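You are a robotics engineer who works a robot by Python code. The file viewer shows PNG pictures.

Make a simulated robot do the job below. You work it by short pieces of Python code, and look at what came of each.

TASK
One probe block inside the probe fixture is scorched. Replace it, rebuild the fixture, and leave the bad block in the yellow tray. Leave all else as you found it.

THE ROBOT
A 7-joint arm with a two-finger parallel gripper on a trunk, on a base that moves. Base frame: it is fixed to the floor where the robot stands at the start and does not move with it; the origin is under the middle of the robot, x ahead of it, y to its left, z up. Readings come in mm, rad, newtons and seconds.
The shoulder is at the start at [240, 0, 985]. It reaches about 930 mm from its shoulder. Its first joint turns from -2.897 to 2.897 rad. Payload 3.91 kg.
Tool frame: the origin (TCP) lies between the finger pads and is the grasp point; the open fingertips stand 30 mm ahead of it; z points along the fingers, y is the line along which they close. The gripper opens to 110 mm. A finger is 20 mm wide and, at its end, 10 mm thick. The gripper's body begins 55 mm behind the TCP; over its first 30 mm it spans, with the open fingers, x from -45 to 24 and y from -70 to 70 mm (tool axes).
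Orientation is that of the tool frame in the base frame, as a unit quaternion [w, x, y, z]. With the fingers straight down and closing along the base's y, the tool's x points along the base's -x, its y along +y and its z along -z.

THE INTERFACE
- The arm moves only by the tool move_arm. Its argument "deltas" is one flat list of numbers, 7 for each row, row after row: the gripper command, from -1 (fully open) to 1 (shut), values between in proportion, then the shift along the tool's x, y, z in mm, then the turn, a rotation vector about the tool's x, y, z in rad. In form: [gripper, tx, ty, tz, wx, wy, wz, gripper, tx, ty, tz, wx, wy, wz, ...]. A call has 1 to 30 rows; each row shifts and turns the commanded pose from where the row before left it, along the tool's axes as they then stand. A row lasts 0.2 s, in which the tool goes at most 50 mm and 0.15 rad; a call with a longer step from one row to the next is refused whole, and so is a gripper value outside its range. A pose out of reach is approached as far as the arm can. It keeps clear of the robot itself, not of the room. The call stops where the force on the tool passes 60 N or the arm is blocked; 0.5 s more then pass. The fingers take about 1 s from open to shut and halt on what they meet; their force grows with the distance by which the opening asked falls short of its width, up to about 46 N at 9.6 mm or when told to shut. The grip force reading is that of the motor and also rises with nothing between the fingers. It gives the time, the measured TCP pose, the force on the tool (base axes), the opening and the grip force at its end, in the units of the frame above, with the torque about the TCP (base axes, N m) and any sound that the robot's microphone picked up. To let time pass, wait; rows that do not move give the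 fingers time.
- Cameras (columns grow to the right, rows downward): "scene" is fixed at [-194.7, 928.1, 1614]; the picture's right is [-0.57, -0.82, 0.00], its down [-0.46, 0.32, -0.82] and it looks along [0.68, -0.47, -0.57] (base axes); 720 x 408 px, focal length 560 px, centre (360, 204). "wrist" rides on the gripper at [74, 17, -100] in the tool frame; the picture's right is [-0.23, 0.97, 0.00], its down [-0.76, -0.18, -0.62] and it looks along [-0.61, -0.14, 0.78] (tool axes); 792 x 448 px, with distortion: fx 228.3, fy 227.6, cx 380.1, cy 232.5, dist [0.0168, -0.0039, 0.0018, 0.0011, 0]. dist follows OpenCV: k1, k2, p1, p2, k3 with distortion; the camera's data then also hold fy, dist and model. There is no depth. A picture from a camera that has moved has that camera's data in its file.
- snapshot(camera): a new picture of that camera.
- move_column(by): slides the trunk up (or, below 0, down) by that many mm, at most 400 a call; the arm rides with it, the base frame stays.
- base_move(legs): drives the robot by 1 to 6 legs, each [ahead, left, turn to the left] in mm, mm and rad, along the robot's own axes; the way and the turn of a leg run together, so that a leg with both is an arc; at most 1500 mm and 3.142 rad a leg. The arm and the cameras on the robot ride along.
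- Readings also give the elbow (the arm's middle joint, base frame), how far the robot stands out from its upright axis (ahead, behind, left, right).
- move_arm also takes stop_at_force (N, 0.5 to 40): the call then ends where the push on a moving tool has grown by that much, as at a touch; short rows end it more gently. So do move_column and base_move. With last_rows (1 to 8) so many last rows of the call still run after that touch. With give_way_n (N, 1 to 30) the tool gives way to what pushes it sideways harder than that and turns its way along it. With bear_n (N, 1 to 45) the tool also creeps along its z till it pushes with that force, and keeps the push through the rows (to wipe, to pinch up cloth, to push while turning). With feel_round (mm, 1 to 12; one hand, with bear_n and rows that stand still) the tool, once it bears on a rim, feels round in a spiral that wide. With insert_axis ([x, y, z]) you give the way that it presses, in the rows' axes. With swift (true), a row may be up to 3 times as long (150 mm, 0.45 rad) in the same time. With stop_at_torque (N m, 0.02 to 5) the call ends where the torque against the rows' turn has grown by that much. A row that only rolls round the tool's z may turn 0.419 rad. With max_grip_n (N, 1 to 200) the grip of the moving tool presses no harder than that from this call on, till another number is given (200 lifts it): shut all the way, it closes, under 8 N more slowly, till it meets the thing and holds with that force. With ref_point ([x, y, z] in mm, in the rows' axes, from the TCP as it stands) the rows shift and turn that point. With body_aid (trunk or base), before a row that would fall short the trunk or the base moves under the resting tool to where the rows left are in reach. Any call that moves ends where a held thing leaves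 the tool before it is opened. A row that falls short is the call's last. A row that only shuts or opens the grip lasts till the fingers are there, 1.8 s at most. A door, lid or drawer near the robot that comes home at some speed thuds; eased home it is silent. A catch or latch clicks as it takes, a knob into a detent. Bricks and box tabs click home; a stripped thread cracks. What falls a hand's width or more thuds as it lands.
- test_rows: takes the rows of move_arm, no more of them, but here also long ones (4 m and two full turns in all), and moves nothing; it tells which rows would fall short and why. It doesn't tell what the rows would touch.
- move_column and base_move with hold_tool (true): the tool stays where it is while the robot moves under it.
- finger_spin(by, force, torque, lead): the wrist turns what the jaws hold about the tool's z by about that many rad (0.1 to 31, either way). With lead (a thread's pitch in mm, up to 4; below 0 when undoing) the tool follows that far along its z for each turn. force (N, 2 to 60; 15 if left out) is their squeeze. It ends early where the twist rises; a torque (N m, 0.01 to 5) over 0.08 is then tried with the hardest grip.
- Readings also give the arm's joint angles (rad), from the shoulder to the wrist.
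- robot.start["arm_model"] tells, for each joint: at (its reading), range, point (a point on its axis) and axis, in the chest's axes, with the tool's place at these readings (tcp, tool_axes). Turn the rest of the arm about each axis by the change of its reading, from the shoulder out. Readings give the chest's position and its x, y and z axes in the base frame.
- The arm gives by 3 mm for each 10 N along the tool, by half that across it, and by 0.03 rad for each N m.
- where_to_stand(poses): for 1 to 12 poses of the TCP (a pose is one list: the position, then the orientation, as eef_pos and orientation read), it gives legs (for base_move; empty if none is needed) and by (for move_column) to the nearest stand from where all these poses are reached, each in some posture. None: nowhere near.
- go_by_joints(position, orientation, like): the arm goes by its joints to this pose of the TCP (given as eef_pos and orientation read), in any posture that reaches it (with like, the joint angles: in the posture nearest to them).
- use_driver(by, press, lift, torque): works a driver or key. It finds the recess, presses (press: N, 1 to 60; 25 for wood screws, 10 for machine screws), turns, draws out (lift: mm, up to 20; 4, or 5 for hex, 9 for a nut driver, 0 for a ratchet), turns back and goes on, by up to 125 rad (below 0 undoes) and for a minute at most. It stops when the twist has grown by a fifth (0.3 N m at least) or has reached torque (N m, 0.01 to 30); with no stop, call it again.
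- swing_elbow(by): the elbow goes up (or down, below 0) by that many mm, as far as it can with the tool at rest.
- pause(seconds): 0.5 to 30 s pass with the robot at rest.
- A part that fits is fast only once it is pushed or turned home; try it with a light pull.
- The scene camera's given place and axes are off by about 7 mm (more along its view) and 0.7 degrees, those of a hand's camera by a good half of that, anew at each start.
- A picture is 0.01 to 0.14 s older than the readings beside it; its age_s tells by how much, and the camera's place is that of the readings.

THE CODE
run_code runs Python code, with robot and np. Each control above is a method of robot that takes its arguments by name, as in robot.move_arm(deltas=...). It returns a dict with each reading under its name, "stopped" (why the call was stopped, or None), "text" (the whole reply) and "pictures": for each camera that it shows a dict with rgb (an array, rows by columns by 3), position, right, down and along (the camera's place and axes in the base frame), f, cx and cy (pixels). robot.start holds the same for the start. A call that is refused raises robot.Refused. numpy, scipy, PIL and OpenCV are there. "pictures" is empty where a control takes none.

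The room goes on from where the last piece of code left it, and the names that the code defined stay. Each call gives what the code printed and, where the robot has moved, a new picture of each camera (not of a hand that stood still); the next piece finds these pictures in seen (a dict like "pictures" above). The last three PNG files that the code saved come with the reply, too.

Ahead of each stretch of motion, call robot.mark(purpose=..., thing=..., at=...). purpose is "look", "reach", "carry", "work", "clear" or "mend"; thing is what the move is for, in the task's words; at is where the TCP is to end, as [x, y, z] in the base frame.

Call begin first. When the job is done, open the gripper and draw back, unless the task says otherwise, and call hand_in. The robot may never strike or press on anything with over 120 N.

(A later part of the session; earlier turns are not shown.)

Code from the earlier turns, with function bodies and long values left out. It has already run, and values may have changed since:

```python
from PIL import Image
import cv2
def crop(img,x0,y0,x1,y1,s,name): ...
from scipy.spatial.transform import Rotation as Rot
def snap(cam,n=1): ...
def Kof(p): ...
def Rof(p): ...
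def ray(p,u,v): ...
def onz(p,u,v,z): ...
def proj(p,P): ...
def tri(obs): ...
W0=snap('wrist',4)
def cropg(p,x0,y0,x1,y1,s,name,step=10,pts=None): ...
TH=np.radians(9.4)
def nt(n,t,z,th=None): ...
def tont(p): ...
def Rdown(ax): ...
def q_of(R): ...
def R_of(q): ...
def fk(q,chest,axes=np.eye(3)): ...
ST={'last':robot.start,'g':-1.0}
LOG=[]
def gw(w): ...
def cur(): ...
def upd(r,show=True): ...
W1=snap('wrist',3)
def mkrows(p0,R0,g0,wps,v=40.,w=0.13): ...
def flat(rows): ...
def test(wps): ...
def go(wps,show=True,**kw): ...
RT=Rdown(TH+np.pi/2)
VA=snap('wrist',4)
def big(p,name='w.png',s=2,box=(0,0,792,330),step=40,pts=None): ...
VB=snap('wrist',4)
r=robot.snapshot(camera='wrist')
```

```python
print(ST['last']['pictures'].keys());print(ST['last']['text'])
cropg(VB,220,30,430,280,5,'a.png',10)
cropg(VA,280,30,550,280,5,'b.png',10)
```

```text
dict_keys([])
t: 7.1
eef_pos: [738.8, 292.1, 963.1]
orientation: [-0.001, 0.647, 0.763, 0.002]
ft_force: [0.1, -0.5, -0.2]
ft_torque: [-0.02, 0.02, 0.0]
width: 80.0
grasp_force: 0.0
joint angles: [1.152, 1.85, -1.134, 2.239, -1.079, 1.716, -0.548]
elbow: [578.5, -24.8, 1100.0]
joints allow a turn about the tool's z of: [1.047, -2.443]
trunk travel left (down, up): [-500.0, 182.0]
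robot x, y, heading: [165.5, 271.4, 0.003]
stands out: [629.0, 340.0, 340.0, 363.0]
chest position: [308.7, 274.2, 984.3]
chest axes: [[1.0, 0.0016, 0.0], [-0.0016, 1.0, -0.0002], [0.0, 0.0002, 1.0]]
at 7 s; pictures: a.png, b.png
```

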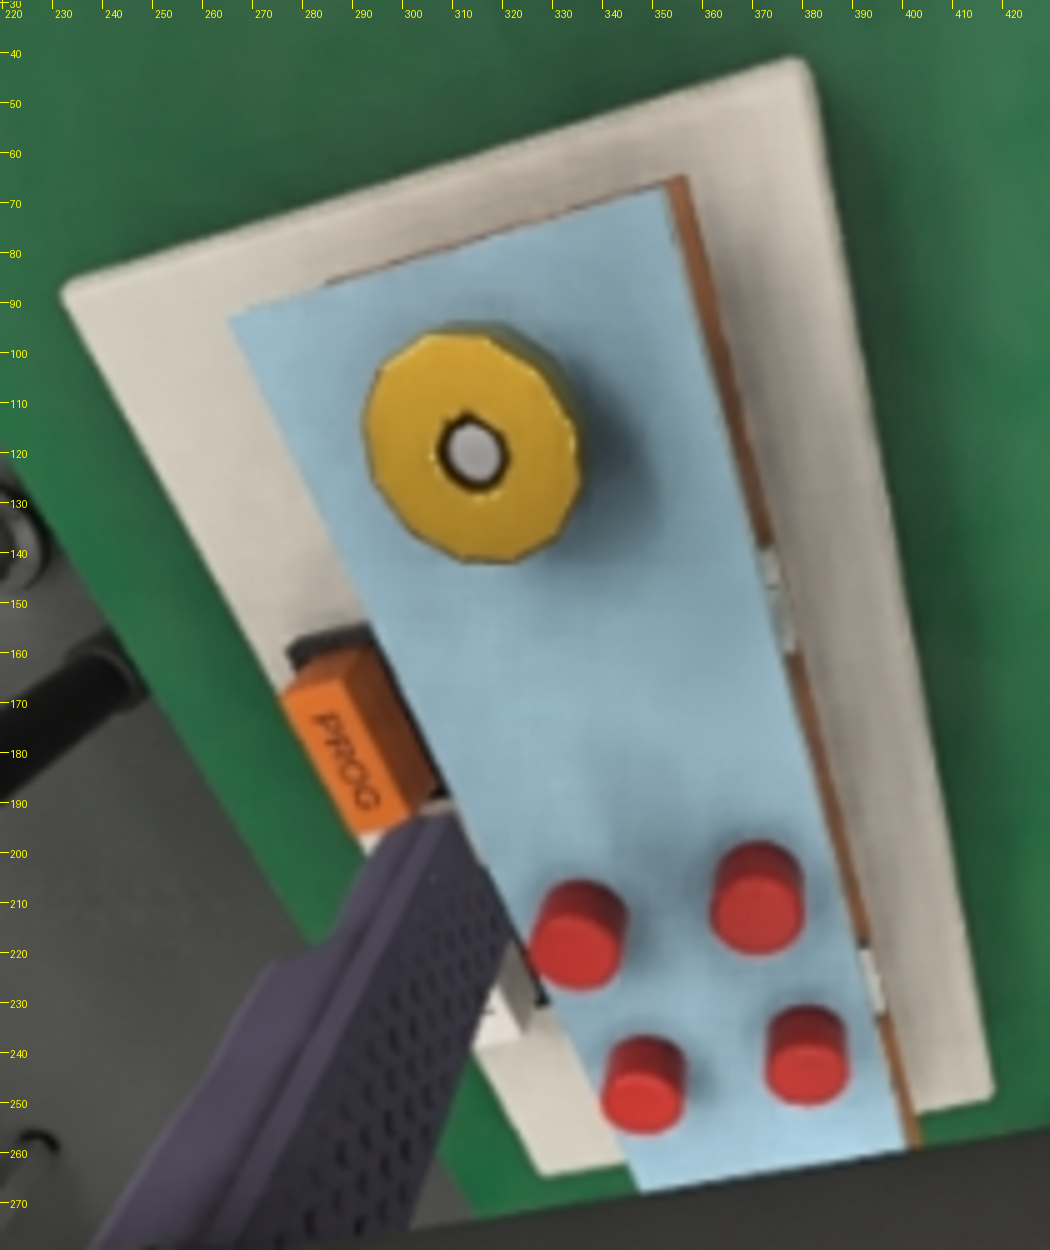

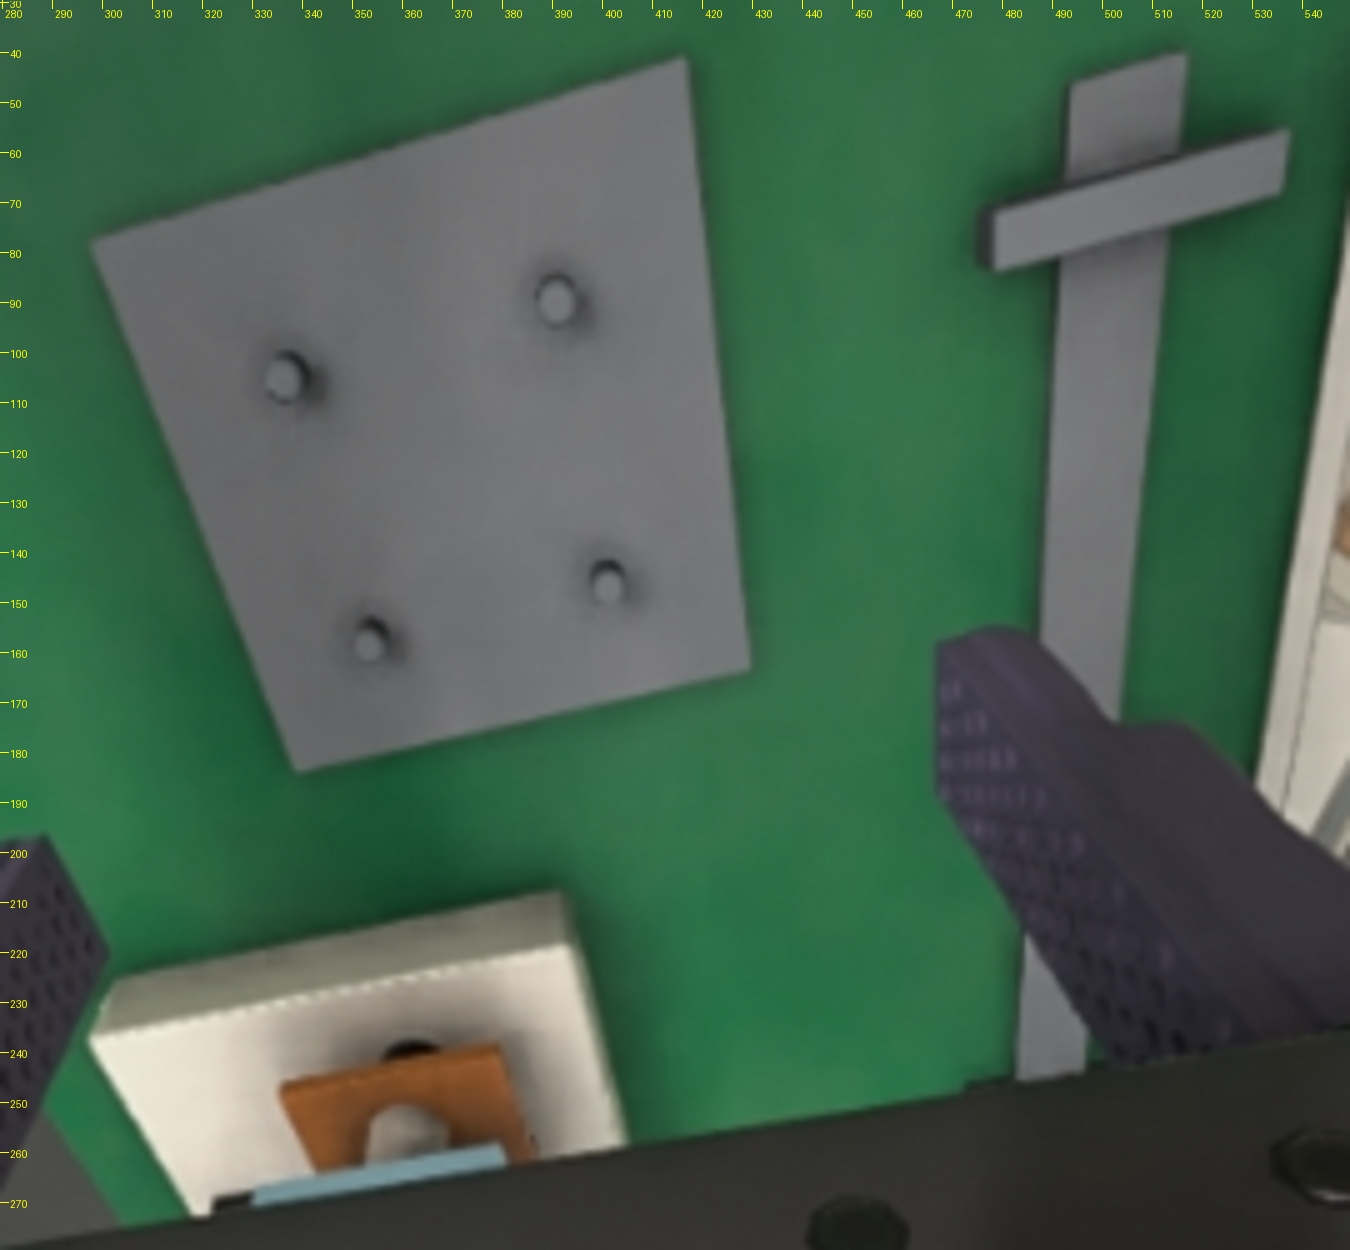

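```python
def cp(X,Y,x0,y0,s): return (X/s+x0-.5,Y/s+y0-.5)
X,e=tri([(VB,*cp(228,318,220,30,5)),(VA,*cp(254,1206,280,30,5))]);print(tont(X),e)
X,e=tri([(VB,*cp(662,187,220,30,5)),(VA,*cp(507,1163,280,30,5))]);print(tont(X),e)
X,e=tri([(VB,*cp(686,175,220,30,5)),(VA,*cp(502,1054,280,30,5))]);print(tont(X),e)
# nominal mount
R0=R_of([0,0,1,0]);p0=np.array(ST['last']['eef_pos'])
for V,l in ((W1,LOG[0]),(VA,LOG[1]),(VB,LOG[2])):
    R=R_of(l['orientation']);print(R.T@(V['position']-np.array(l['eef_pos'])),(R.T@Rof(V)).T.round(4).tolist())
def tip_pts(V,l):
    R=R_of(l['orientation']);p=np.array(l['eef_pos']);w=l['width']/2
    return proj(V,[p+R@np.array([x,s*y,z]) for x in(-10,10) for s in(-1,1) for y,z in ((w,30),(w+10,30),(w,0),(w,-20))])
cropg(VA,190,140,600,310,4,'a.png',10,tip_pts(VA,LOG[1]))
cropg(VB,190,140,600,310,4,'b.png',10,tip_pts(VB,LOG[2]))
cropg(W0,190,140,600,310,4,'c.png',10)
```

```text
[716.67828953 238.60506486 891.7341426 ] [array([ 0.3, -0.1]), array([-0.2,  0.1])]
[775.19536717 239.05614956 891.66452001] [array([ 0.6, -0.1]), array([-0.3,  0. ])]
[774.62318333 239.00483295 854.74541825] [array([-0.3,  0. ]), array([ 0.2, -0. ])]
[ 75.4  16.8 -99.7] [[-0.2263, 0.9741, 0.0], [-0.7616, -0.1771, -0.6233], [-0.6072, -0.1412, 0.7819]]
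[  75.11926645   17.84018144 -100.11635098] [[-0.2267, 0.9739, 0.0001], [-0.7622, -0.1775, -0.6225], [-0.6063, -0.1413, 0.7826]]
[ 75.16292603  16.41089547 -99.86319172] [[-0.2268, 0.9739, -0.0014], [-0.7612, -0.1781, -0.6236], [-0.6076, -0.1403, 0.7818]]
at 7 s; pictures: a.png, b.png, c.png
```

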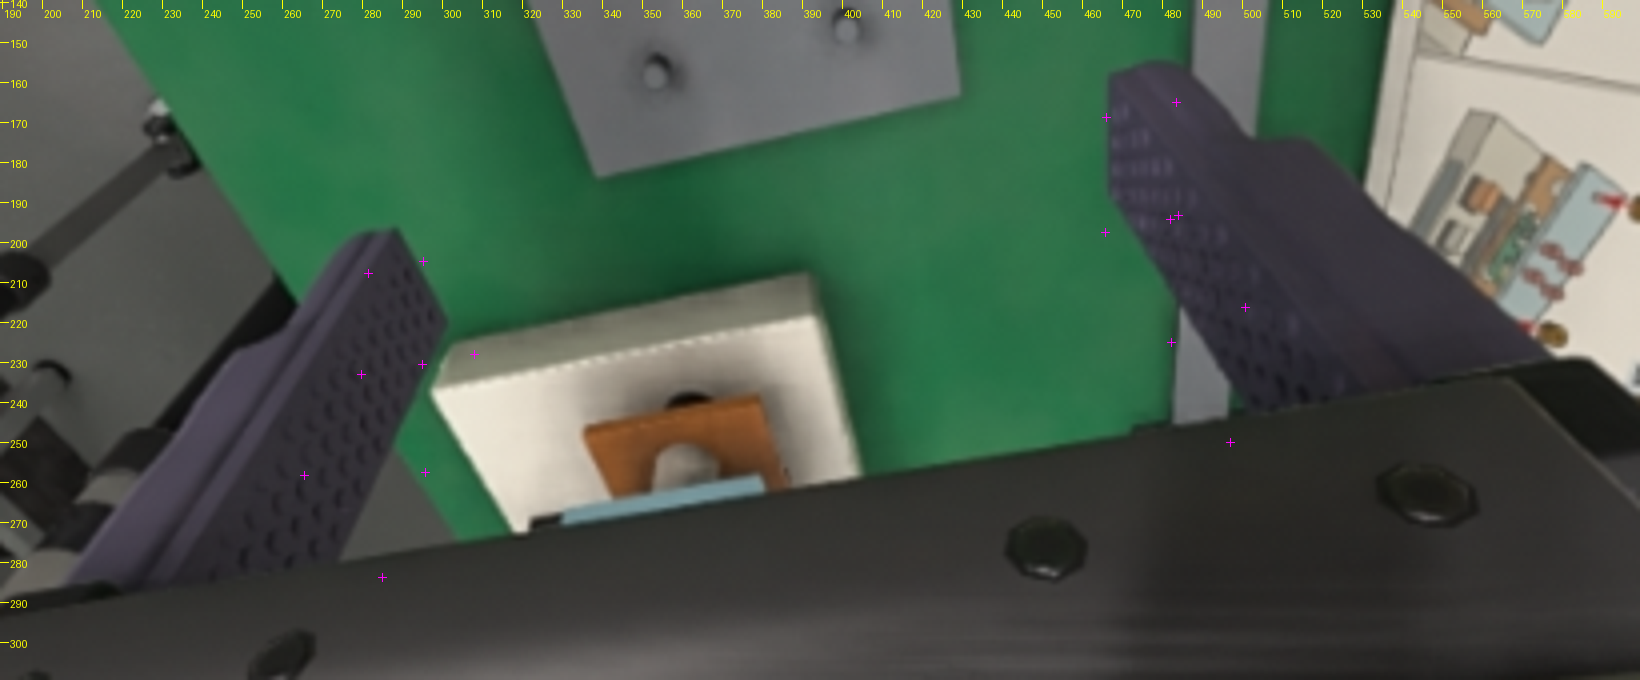

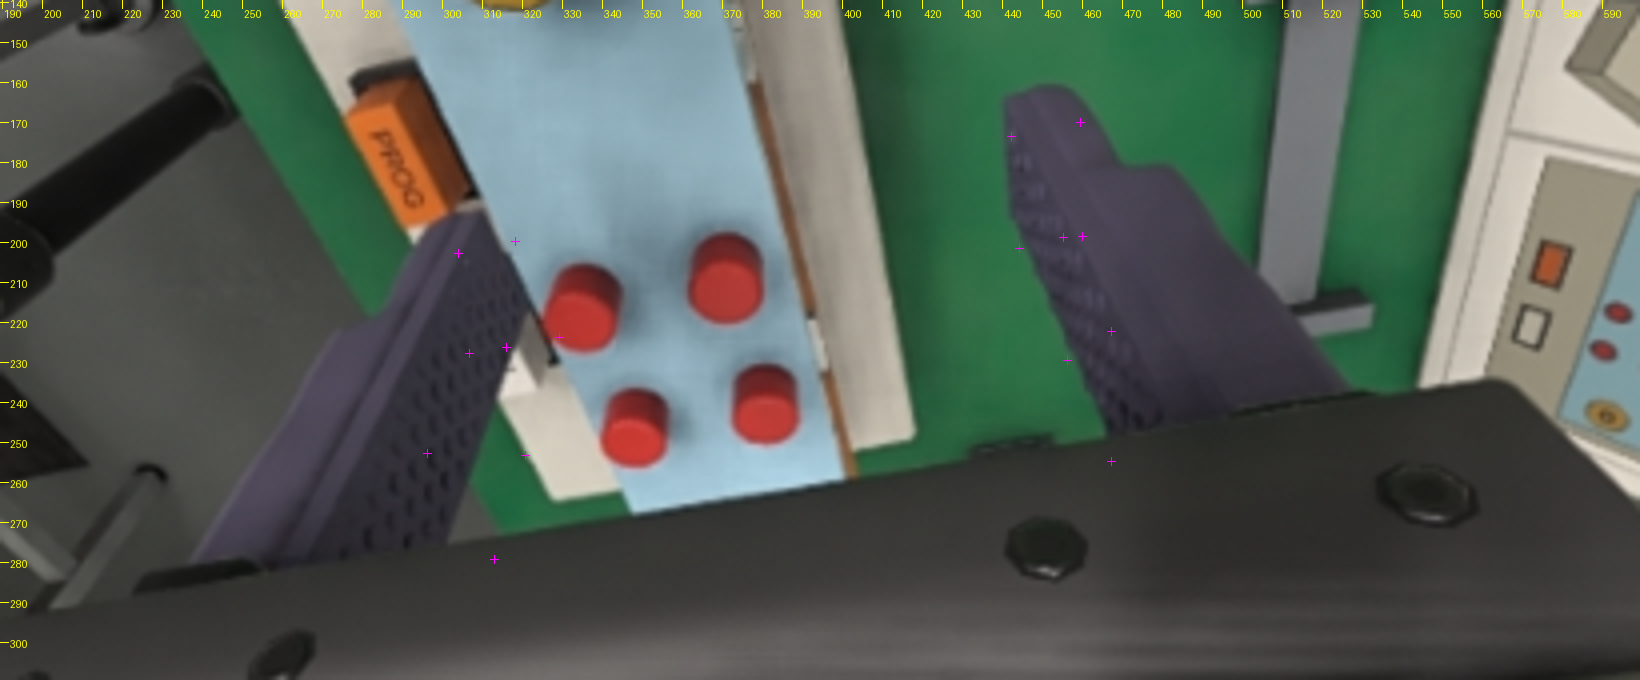

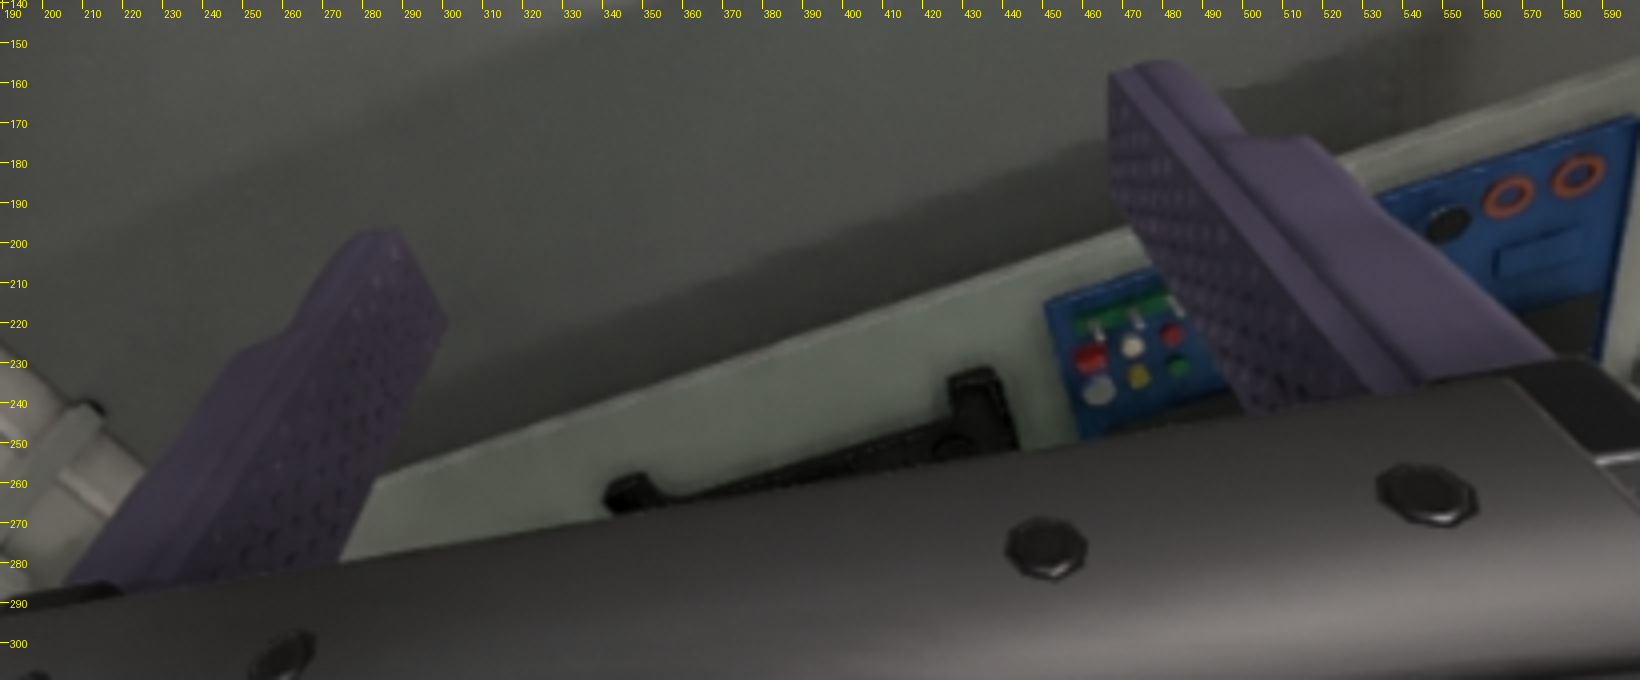

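```python
VA['r']=LOG[1];VB['r']=LOG[2];W0['r']=robot.start;W1['r']=LOG[0]
# the commanded pose carries over from call to call: keep track of it
CMD={}
def start_track():
    # replay: offsets between measured and commanded at the start of the two moves so far
    p=np.array(LOG[0]['eef_pos']);R=R_of(LOG[0]['orientation'])
    rows,_,_,_=mkrows(p,R,-1,[dict(p=nt(800,340,965),R=RT)])
    rows2,_,_,_=mkrows(np.array(LOG[1]['eef_pos']),R_of(LOG[1]['orientation']),-1,[dict(p=nt(775,165,965),R=RT)])
    for r in rows+rows2:
        p=p+R@np.array(r[1:4]);R=R@Rot.from_rotvec(r[4:7]).as_matrix()
    return p,R
p,R=start_track();print(tont(p),(Rot.from_matrix(R@RT.T).as_rotvec()*1000).round(1))
CMD['p'],CMD['R']=p,R
def go(wps,show=True,frm='cmd',**kw):
    p,R=(CMD['p'],CMD['R']) if frm=='cmd' else cur()
    rows,p1,R1,g=mkrows(p,R,ST['g'],wps)
    assert len(rows)<=30,len(rows)
    r=robot.move_arm(deltas=flat(rows),**kw);ST['g']=g;CMD['p']=p1;CMD['R']=R1
    upd(r,show)
    p,R=cur()
    if show: print('   err',(tont(p)-tont(p1)).round(2),(tont(Rot.from_matrix(R@R1.T).as_rotvec())*1000).round(1),'q',r['joint angles'])
    if r['stopped']: CMD['p'],CMD['R']=p,R;print(r['text'])
    return r
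def view(n=4):
    V=snap('wrist',n);V['r']=ST['last'];return V
robot.mark(purpose='reach',thing='right nut of the probe fixture',at=list(nt(750,20,965)))
r=go([dict(p=nt(750,20,965),R=RT,g=gw(50))])
VC=view();big(VC)
```

```text
[777.2557765  164.93700952 963.40106322] [2.8 0.2 1.2]
t 8.4 nt [748.78  19.77 965.2 ] tilt [-0.5  5.6] az 90.01 F [-0.4, 0.7, 0.4] T [0.0, -0.03, -0.02] w 50.2 gf 0.1 stop None {}
   err [-1.22 -0.23  0.2 ] [ 5.6 -0.5  0.1] q [1.534, 1.813, -1.15, 2.175, -1.122, 1.756, -0.998]
at 8 s; pictures: scene, wrist, w.png
```

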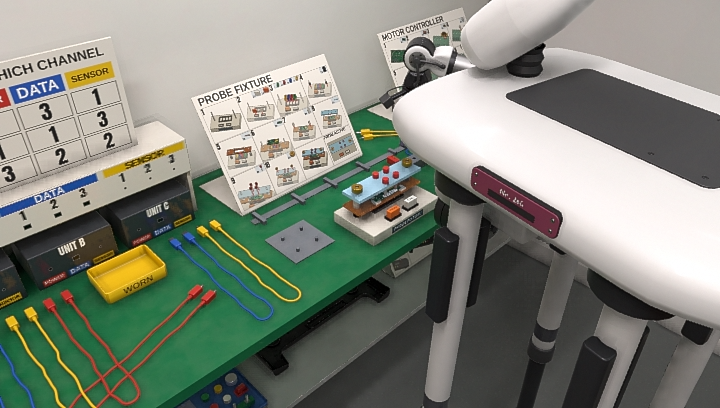

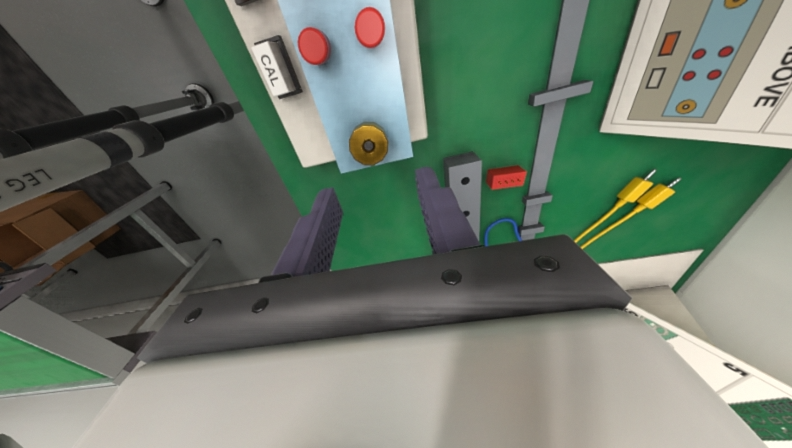

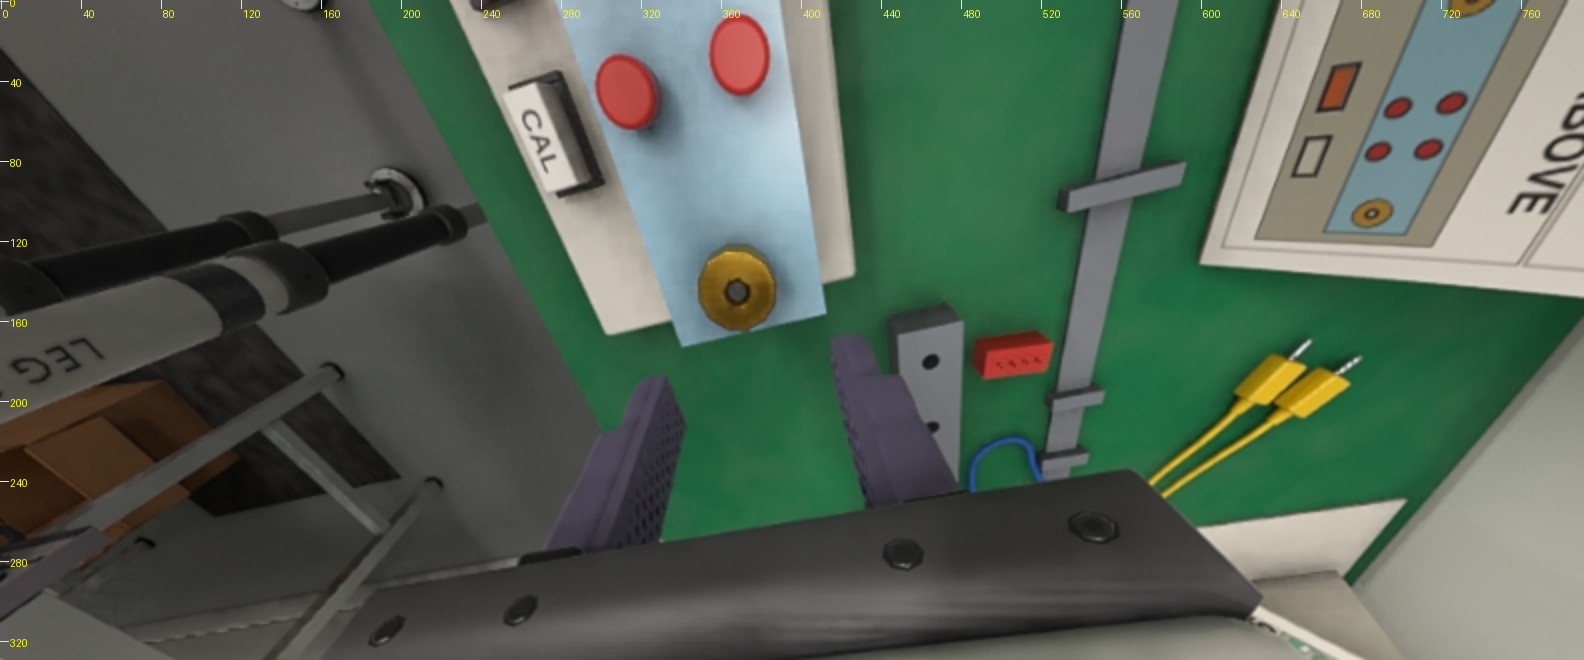

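```python
cropg(VC,270,0,450,230,6,'a.png',10)
cropg(VC,400,60,610,250,6,'b.png',10)
cropg(VB,480,90,570,240,6,'c.png',10)
```

```text
at 8 s; pictures: a.png, b.png, c.png
```

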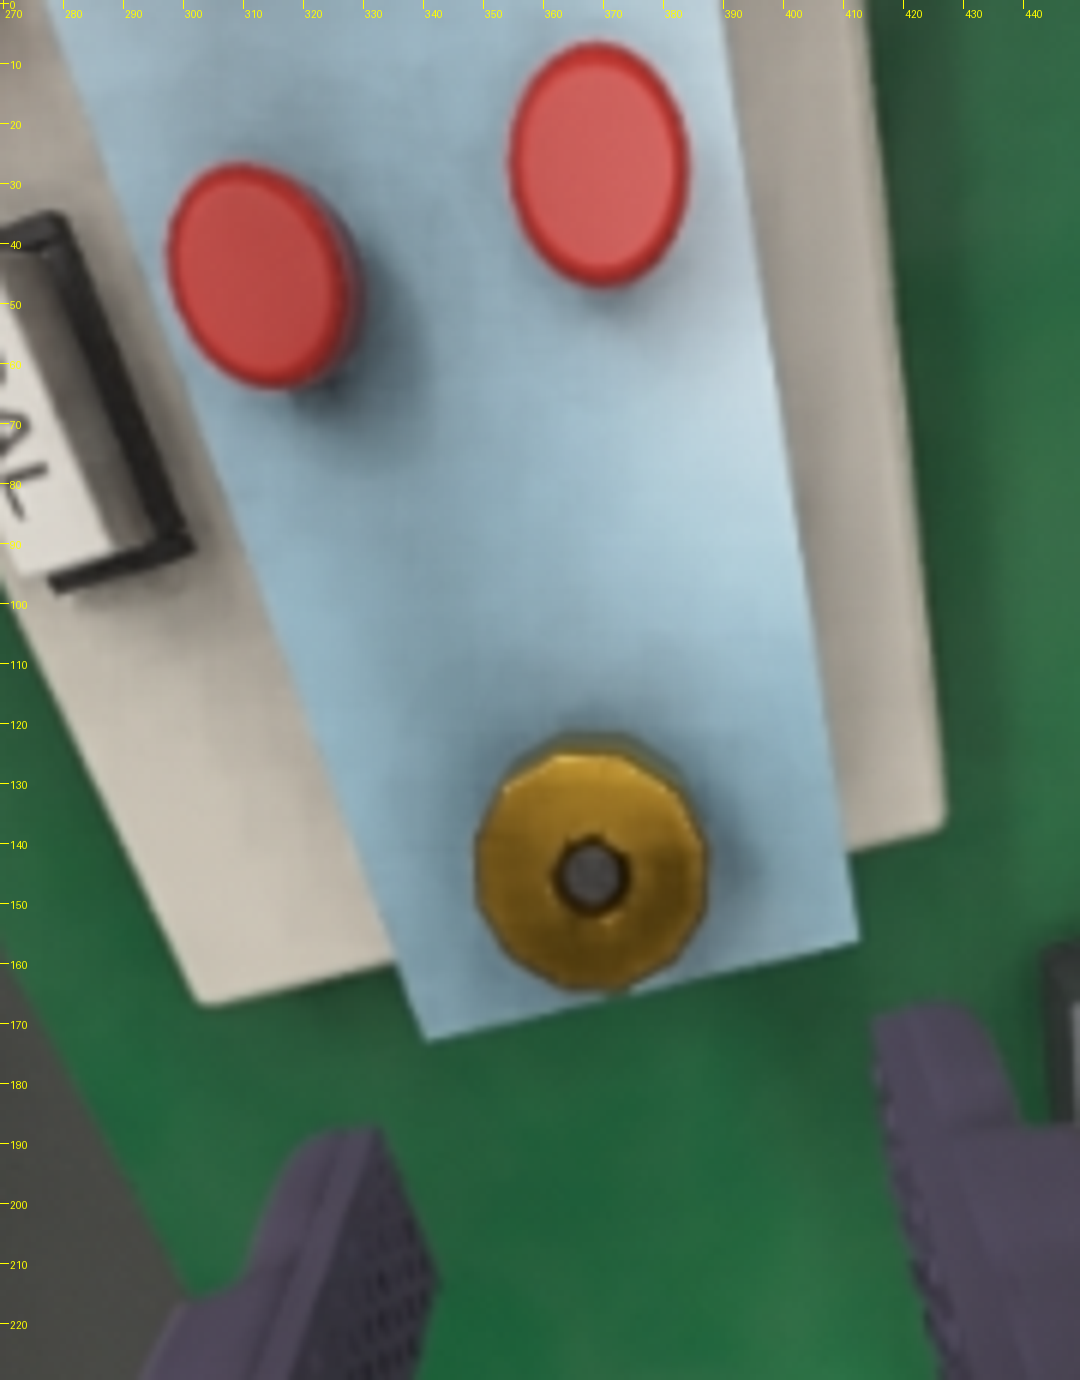

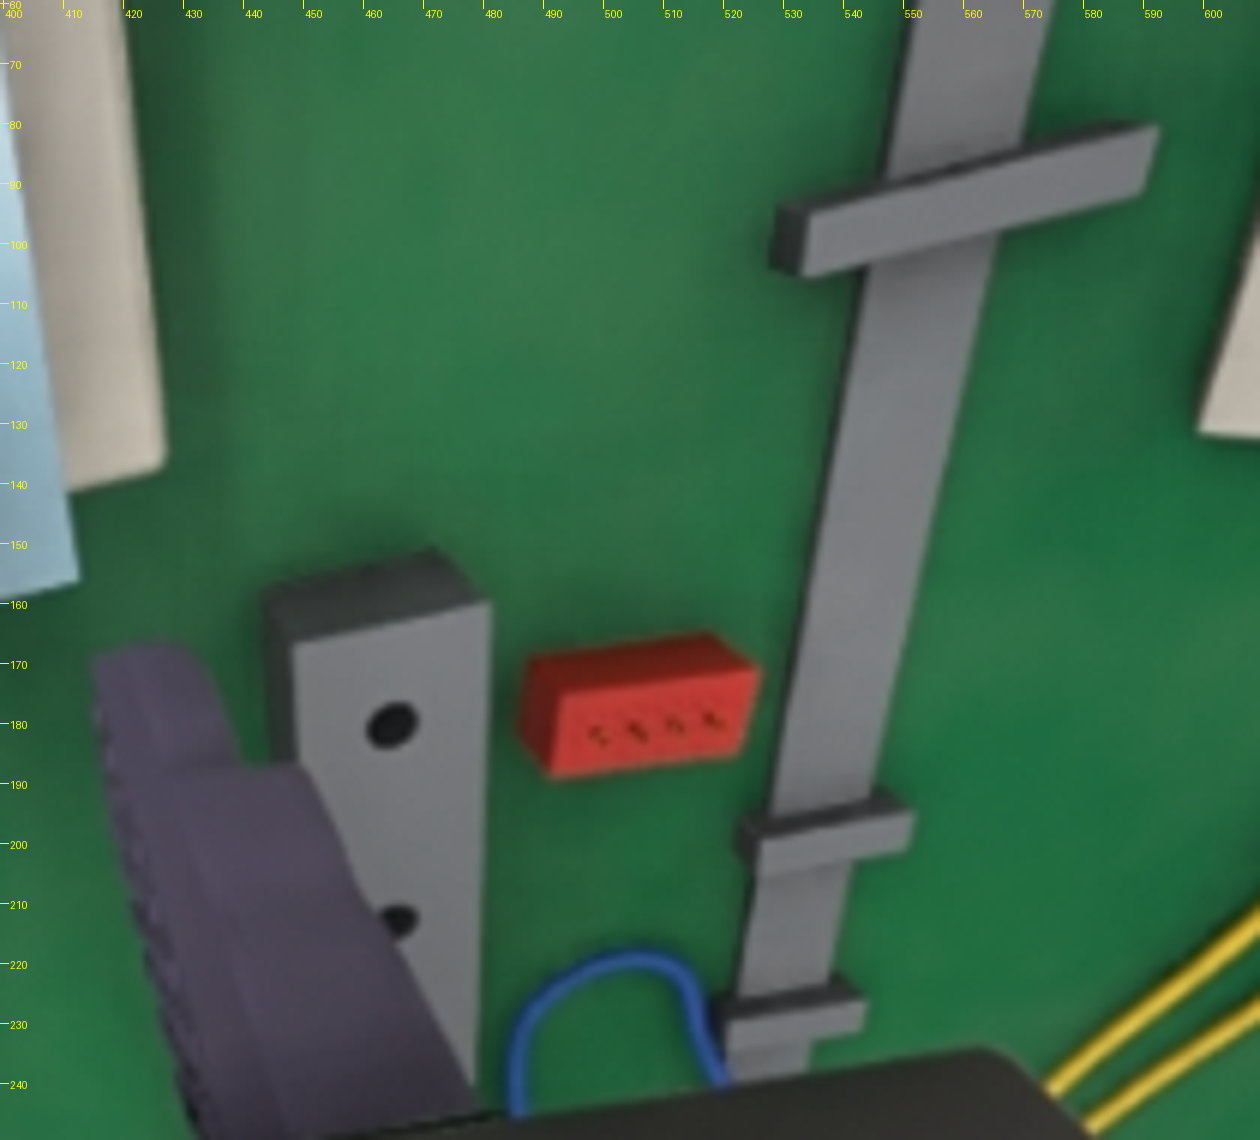

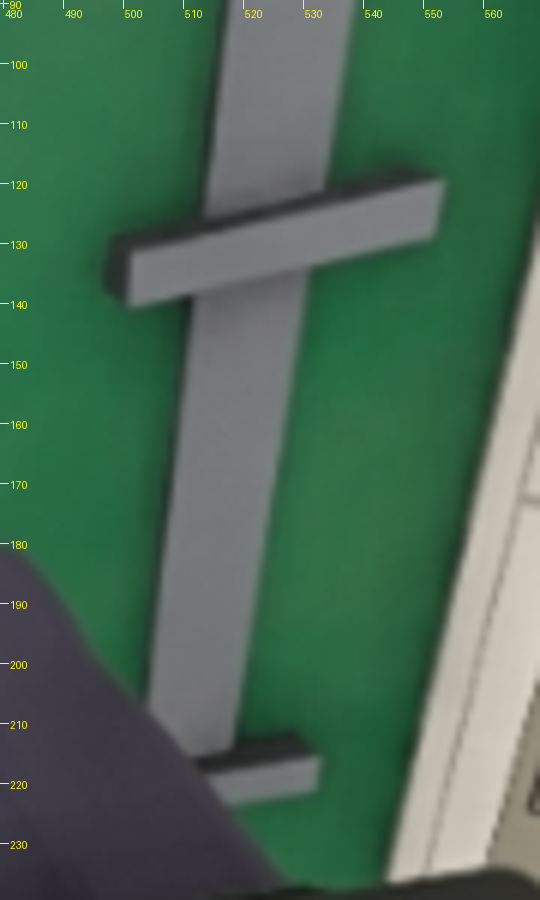

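```python
from scipy.optimize import least_squares
Rz=Rot.from_euler('z',TH).as_matrix()   # nt -> base
MP=np.array([74.4,17.0,-100.0])
MR=np.array([[-0.2267,0.9740,0.0],[-0.7615,-0.1773,-0.6233],[-0.6071,-0.1412,0.7820]]).T
MR=Rot.from_matrix(MR).as_matrix()
KW=Kof(VA);DW=np.array(VA['dist'],float)
def toolpose(V):
    Rc=Rot.from_matrix(Rof(V)).as_matrix()@MR.T
    l=V['r'];Re=R_of(l['orientation'])
    R=Rc@Rot.from_rotvec(0.35*Rot.from_matrix(Rc.T@Re).as_rotvec()).as_matrix()
    p=0.5*(np.array(V['position'])-Rc@MP)+0.5*np.array(l['eef_pos'])
    return Rz.T@p,Rz.T@R
CAL=np.zeros(6)
def campose(V,cal=None,d=None):
    cal=CAL if cal is None else cal
    if 'tp' not in V: V['tp']=toolpose(V)
    p,R=V['tp']
    d=V.get('d',np.zeros(6)) if d is None else d
    p=p+d[:3];R=Rot.from_rotvec(d[3:]/1000).as_matrix()@R
    return p+R@(MP+cal[:3]),R@Rot.from_rotvec(cal[3:6]/1000).as_matrix()@MR
def pc(c):
    x=c[:,0]/c[:,2];y=c[:,1]/c[:,2];r2=x*x+y*y;k1,k2,p1,p2,_=DW
    f=1+k1*r2+k2*r2*r2
    return np.c_[KW[0,0]*(x*f+2*p1*x*y+p2*(r2+2*x*x))+KW[0,2]-.5,KW[1,1]*(y*f+p1*(r2+2*y*y)+2*p2*x*y)+KW[1,2]-.5]
def pj(V,P,cal=None,d=None):
    o,R=campose(V,cal,d);return pc((np.atleast_2d(np.array(P,float))-o)@R)
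def pjt(P,cal=None):
    cal=CAL if cal is None else cal
    return pc((np.atleast_2d(np.array(P,float))-MP-cal[:3])@(Rot.from_rotvec(cal[3:6]/1000).as_matrix()@MR))
def rayw(V,u,v):
    x=cv2.undistortPoints(np.array([[[u+.5,v+.5]]],float),KW,DW)[0,0];o,R=campose(V);r=R@np.r_[x,1];return o,r/np.linalg.norm(r)
def atz(V,u,v,z):
    o,r=rayw(V,u,v);return o+r*(z-o[2])/r[2]
AN=np.linspace(0,2*np.pi,48,endpoint=False)
def circ(c,r): return np.array(c)+r*np.c_[np.cos(AN),np.sin(AN),0*AN]
VIEWS={'A':VA,'B':VB,'C':VC}
OBS=[]
def ob(v,box,**k):
    for n,xy in k.items(): OBS.append((v,n,np.array(cp(*xy,*box))))
ob('B',(220,30,5),bl_a=(228,318),bl_b=(662,187),br_b=(686,175),postL=(474,452),pinA=(576,947),pinB=(757,911),pinC=(643,1101),pinD=(807,1072),ba_c=(541,1178),ba_d=(996,1097),ba_a=(58,287),ba_b=(806,52))
ob('C',(270,0,6),pinC=(259,276),pinD=(599,165),postR=(592,875),bl_c=(427,1043),bl_d=(860,941),ba_c=(199,1010),ba_d=(949,827))
ob('C',(400,60,6),r4_b=(1160,125),r4_d=(1142,193),r4_a=(810,212),r4_c=(802,279))
ob('B',(480,90,6),r4_b=(322,757),r4_d=(317,790),r3_a=(130,253),r3_c=(129,308),r3_b=(445,179),r3_d=(436,238))
ob('A',(280,30,5),r1_a=(995,213),r1_c=(995,272),r1_b=(1290,128),r1_d=(1282,192),pp_a=(89,243),pp_b=(687,56),pp_d=(752,668),pp_c=(296,774),bl_a=(254,1206),bl_b=(507,1163),br_b=(502,1054))
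FOB=[(110.1,1,1,cp(1108,75,190,140,4)),(110.1,-1,1,cp(1108,197,190,140,4)),(110.1,1,-1,cp(398,228,190,140,4)),(110.1,-1,-1,cp(448,322,190,140,4)),
     (80,1,1,cp(1003,97,190,140,4)),(80,-1,1,cp(1010,213,190,140,4)),(80,1,-1,cp(483,207,190,140,4)),(80,-1,-1,cp(530,305,190,140,4)),
     (50.2,1,-1,cp(378,1125,270,0,6)),(50.2,-1,-1,cp(442,1283,270,0,6)),(50.2,1,1,cp(871,1018,270,0,6))]
RAD={'pin':8.0}
PT={}
Z0={'bl':890,'br':853,'po':902,'pi':903,'ba':832,'r1':815,'r3':815,'r4':815,'pp':808}
def cons(P):
    r=[]
    def rect(k,s=0.15):
        a,b,c,d=[P[k+'_'+x] for x in 'abcd']
        r.extend([(a[2]-b[2])/s,(a[2]-c[2])/s,(a[2]-d[2])/s]);r.extend(((b-a)-(d-c))[:2]/s)
        u=(b-a);v=(a-c)
        r.append(u@v/max(np.linalg.norm(u),np.linalg.norm(v))/s)
    for k in('bl','ba','pp','r1','r3','r4'): rect(k,0.6 if k=='ba' else 0.15)
    r.append((np.linalg.norm(P['pp_a']-P['pp_b'])-np.linalg.norm(P['pp_a']-P['pp_c']))/5)
    r+= [(P['r1_a'][2]-P['r4_a'][2])/.1,(P['r3_a'][2]-P['r4_a'][2])/.1,(P['r4_a'][2]-P['pp_a'][2]-8)/3]
    for k in 'ABC': r.append((P['pin'+k][2]-P['pinD'][2])/.3)
    r.append((P['postL'][2]-P['postR'][2])/.1);r.append((P['postL'][2]-P['bl_a'][2]-10)/4)
    for k,(a,b) in (('postL',('bl_a','bl_b')),('postR',('bl_c','bl_d'))):
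        u=P[b]-P[a];r.append((P[k]-(P[a]+P[b])/2)@u/np.linalg.norm(u)/.6)
    return r
def bundle(verbose=True):
    global CAL
    for v,n,uv in OBS:
        if n not in PT: PT[n]=atz(VIEWS[v],*uv,Z0.get(n[:2],850))
    names=list(PT);vn=list(VIEWS)
    x0=np.r_[CAL,10,0,np.concatenate([VIEWS[v].get('d',np.zeros(6)) for v in vn]),np.concatenate([PT[n] for n in names])]
    def unpack(x):
        return x[:6],x[6:8],dict(zip(vn,x[8:8+6*len(vn)].reshape(-1,6))),dict(zip(names,x[8+6*len(vn):].reshape(-1,3)))
    def res(x,parts=False):
        cal,fx,D,P=unpack(x);r=[];cams={v:campose(VIEWS[v],cal,D[v]) for v in vn}
        for v,n,uv in OBS:
            o,R=cams[v]
            if n[:3] in RAD:
                q=pc((circ(P[n],RAD[n[:3]])-o)@R);q=(q.max(0)+q.min(0))/2
            else: q=pc(((P[n]-o)@R)[None])[0]
            r.extend((q-uv)/(0.8 if n[:2]=='ba' else 0.3))
        rf=(pjt([[sx*fx[0],sy*(w/2+fx[1]),30] for w,sx,sy,uv in FOB],cal)-np.array([f[3] for f in FOB])).ravel()/0.4
        rp=np.r_[cal[:3]/4,cal[3:]/7,(fx[0]-10)/1,fx[1]/.3,np.concatenate([np.r_[D[v][:3]/.3,D[v][3:]/.7] for v in vn])]
        if parts: return r,rf,rp,cons(P)
        return np.r_[r,rf,rp,cons(P)]
    s=least_squares(res,x0,loss='soft_l1',f_scale=2,max_nfev=60)
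    cal,fx,D,P=unpack(s.x);CAL=cal.copy()
    for v in vn: VIEWS[v]['d']=D[v].copy()
    PT.update({k:v.copy() for k,v in P.items()})
    cov=np.linalg.pinv(s.jac.T@s.jac);sd=np.sqrt(np.diag(cov))
    print('cal',cal.round(2),'sd',sd[:6].round(2),'finger',fx.round(2),'cost',round(s.cost,1))
    if verbose:
        r,rf,rp,rc=res(s.x,True)
        print('big',[(o[0],o[1],(np.array(r[2*i:2*i+2])).round(1).tolist()) for i,o in enumerate(OBS) if max(map(abs,r[2*i:2*i+2]))>1.5]);print('fing',(rf*.4).round(1));print('cons',np.round(rc,1))
        for v in vn: print(v,D[v].round(2))
        for n,s_ in zip(names,sd[8+6*len(vn):].reshape(-1,3)): print(n,P[n].round(1),s_.round(1))
bundle()
```

```text
cal [-6.43  1.74  1.03  4.95  1.53  0.35] sd [0.59 0.57 0.78 3.56 3.21 1.56] finger [9.8  0.49] cost 20.0
big []
fing [ 0.2 -0.2  0.1 -0.6 -0.4 -0.2  0.4  0.4 -0.3  0.1 -0.   0.2  0.2  0.4
  0.2  0.7  0.2 -0.1 -0.3 -0.9 -0.3  0.2]
cons [ 0.1 -0.1  0.1  0.1 -0.2  0.7 -0.  -0.3  0.1 -0.2 -0.1  0.3 -0.  -0.1
  0.1  0.1 -0.2  0.2  0.1 -0.1 -0.1 -0.2  0.1 -0.4  0.2 -0.1 -0.2 -0.3
  0.1 -0.8  0.1 -0.2 -0.1 -0.3 -0.2 -0.5  0.   0.   0.  -0.   0.   0.
 -0.  -0.   1.2 -0.5 -0.1]
A [-0.08  0.02  0.03  0.   -0.07 -0.08]
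B [-0.22  0.01  0.    0.04  0.17 -0.13]
C [ 0.32 -0.03 -0.03 -0.02 -0.16 -0.1 ]
bl_a [717.7 231.9 891.5] [0.5 0.5 1. ]
bl_b [776.1 232.3 891.5] [0.3 0.5 1. ]
br_b [775.7 232.2 854.5] [0.4 0.6 1.2]
postL [746.7 212.3 906.4] [0.7 0.6 2.1]
pinA [731.3 135.1 902.6] [0.5 0.6 1. ]
pinB [763.2 135.3 902.6] [0.4 0.6 1. ]
pinC [731.2  98.4 902.6] [0.4 0.5 1. ]
pinD [763.3  98.6 902.6] [0.3 0.5 1. ]
ba_c [662.3  10.6 825.9] [1.4 1.3 2.4]
ba_d [797.6  11.6 825.6] [0.8 1.3 2.4]
ba_a [661.1 241.4 825.7] [1.5 0.8 2.4]
ba_b [796.3 242.3 825.7] [0.7 0.8 2.5]
postR [747.6  41.1 906.4] [0.4 0.8 2.1]
bl_c [718.6  20.5 891.5] [0.5 0.6 1.1]
bl_d [777.   20.9 891.5] [0.4 0.6 1.1]
r4_b [953.1  21.9 808.2] [1.  0.8 1.5]
r4_d [953.3  12.5 808.3] [1.  0.9 1.5]
r4_a [903.5  21.6 808.3] [0.8 0.8 1.5]
r4_c [903.6  12.2 808.3] [0.8 0.8 1.6]
r3_a [902.5 142.4 808.3] [0.7 0.7 1.5]
r3_c [902.7 132.8 808.3] [0.7 0.7 1.6]
r3_b [952.3 142.7 808.2] [0.9 0.7 1.6]
r3_d [952.5 133.2 808.3] [0.9 0.7 1.6]
r1_a [900.2 372.  808.3] [0.6 0.7 1.5]
r1_c [900.4 362.6 808.3] [0.6 0.7 1.6]
r1_b [949.7 372.6 808.2] [0.8 0.7 1.6]
r1_d [949.9 363.2 808.3] [0.8 0.7 1.6]
pp_a [733.7 405.8 800.3] [1.3 0.7 3.4]
pp_b [849.1 406.9 800.3] [0.7 0.7 3.4]
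pp_d [850.2 291.9 800.2] [0.7 1.6 3.4]
pp_c [734.8 290.7 800.3] [1.3 1.6 3.4]
at 8 s; pictures: none, as the robot has not moved
```

```python
def warp(V,O,U,Wv,w,h,s):
    X,Y=np.meshgrid(np.arange(int(w*s))/s,np.arange(int(h*s))/s)
    P=np.array(O)[None]+X.reshape(-1,1)*np.array(U)[None]+Y.reshape(-1,1)*np.array(Wv)[None]
    uv=pj(V,P).astype(np.float32)
    return cv2.remap(V['rgb'],uv[:,0].reshape(X.shape),uv[:,1].reshape(X.shape),cv2.INTER_CUBIC)
a=atz(VA,557,26,800);b=atz(VC,599.5,131,800);print(a,b)
lean=np.radians(25)
U=(b-a)/np.linalg.norm(b-a);up=np.array([np.sin(lean),0,np.cos(lean)])
for V,nm in ((VA,'a.png'),(VB,'b.png')):
    Image.fromarray(warp(V,a+up*300-U*10,U,-up,440,310,3.5)).save(nm)
```

```text
[966.07882974 388.70207747 800.        ] [981.12721934 -32.51464563 800.        ]
at 8 s; pictures: a.png, b.png
```

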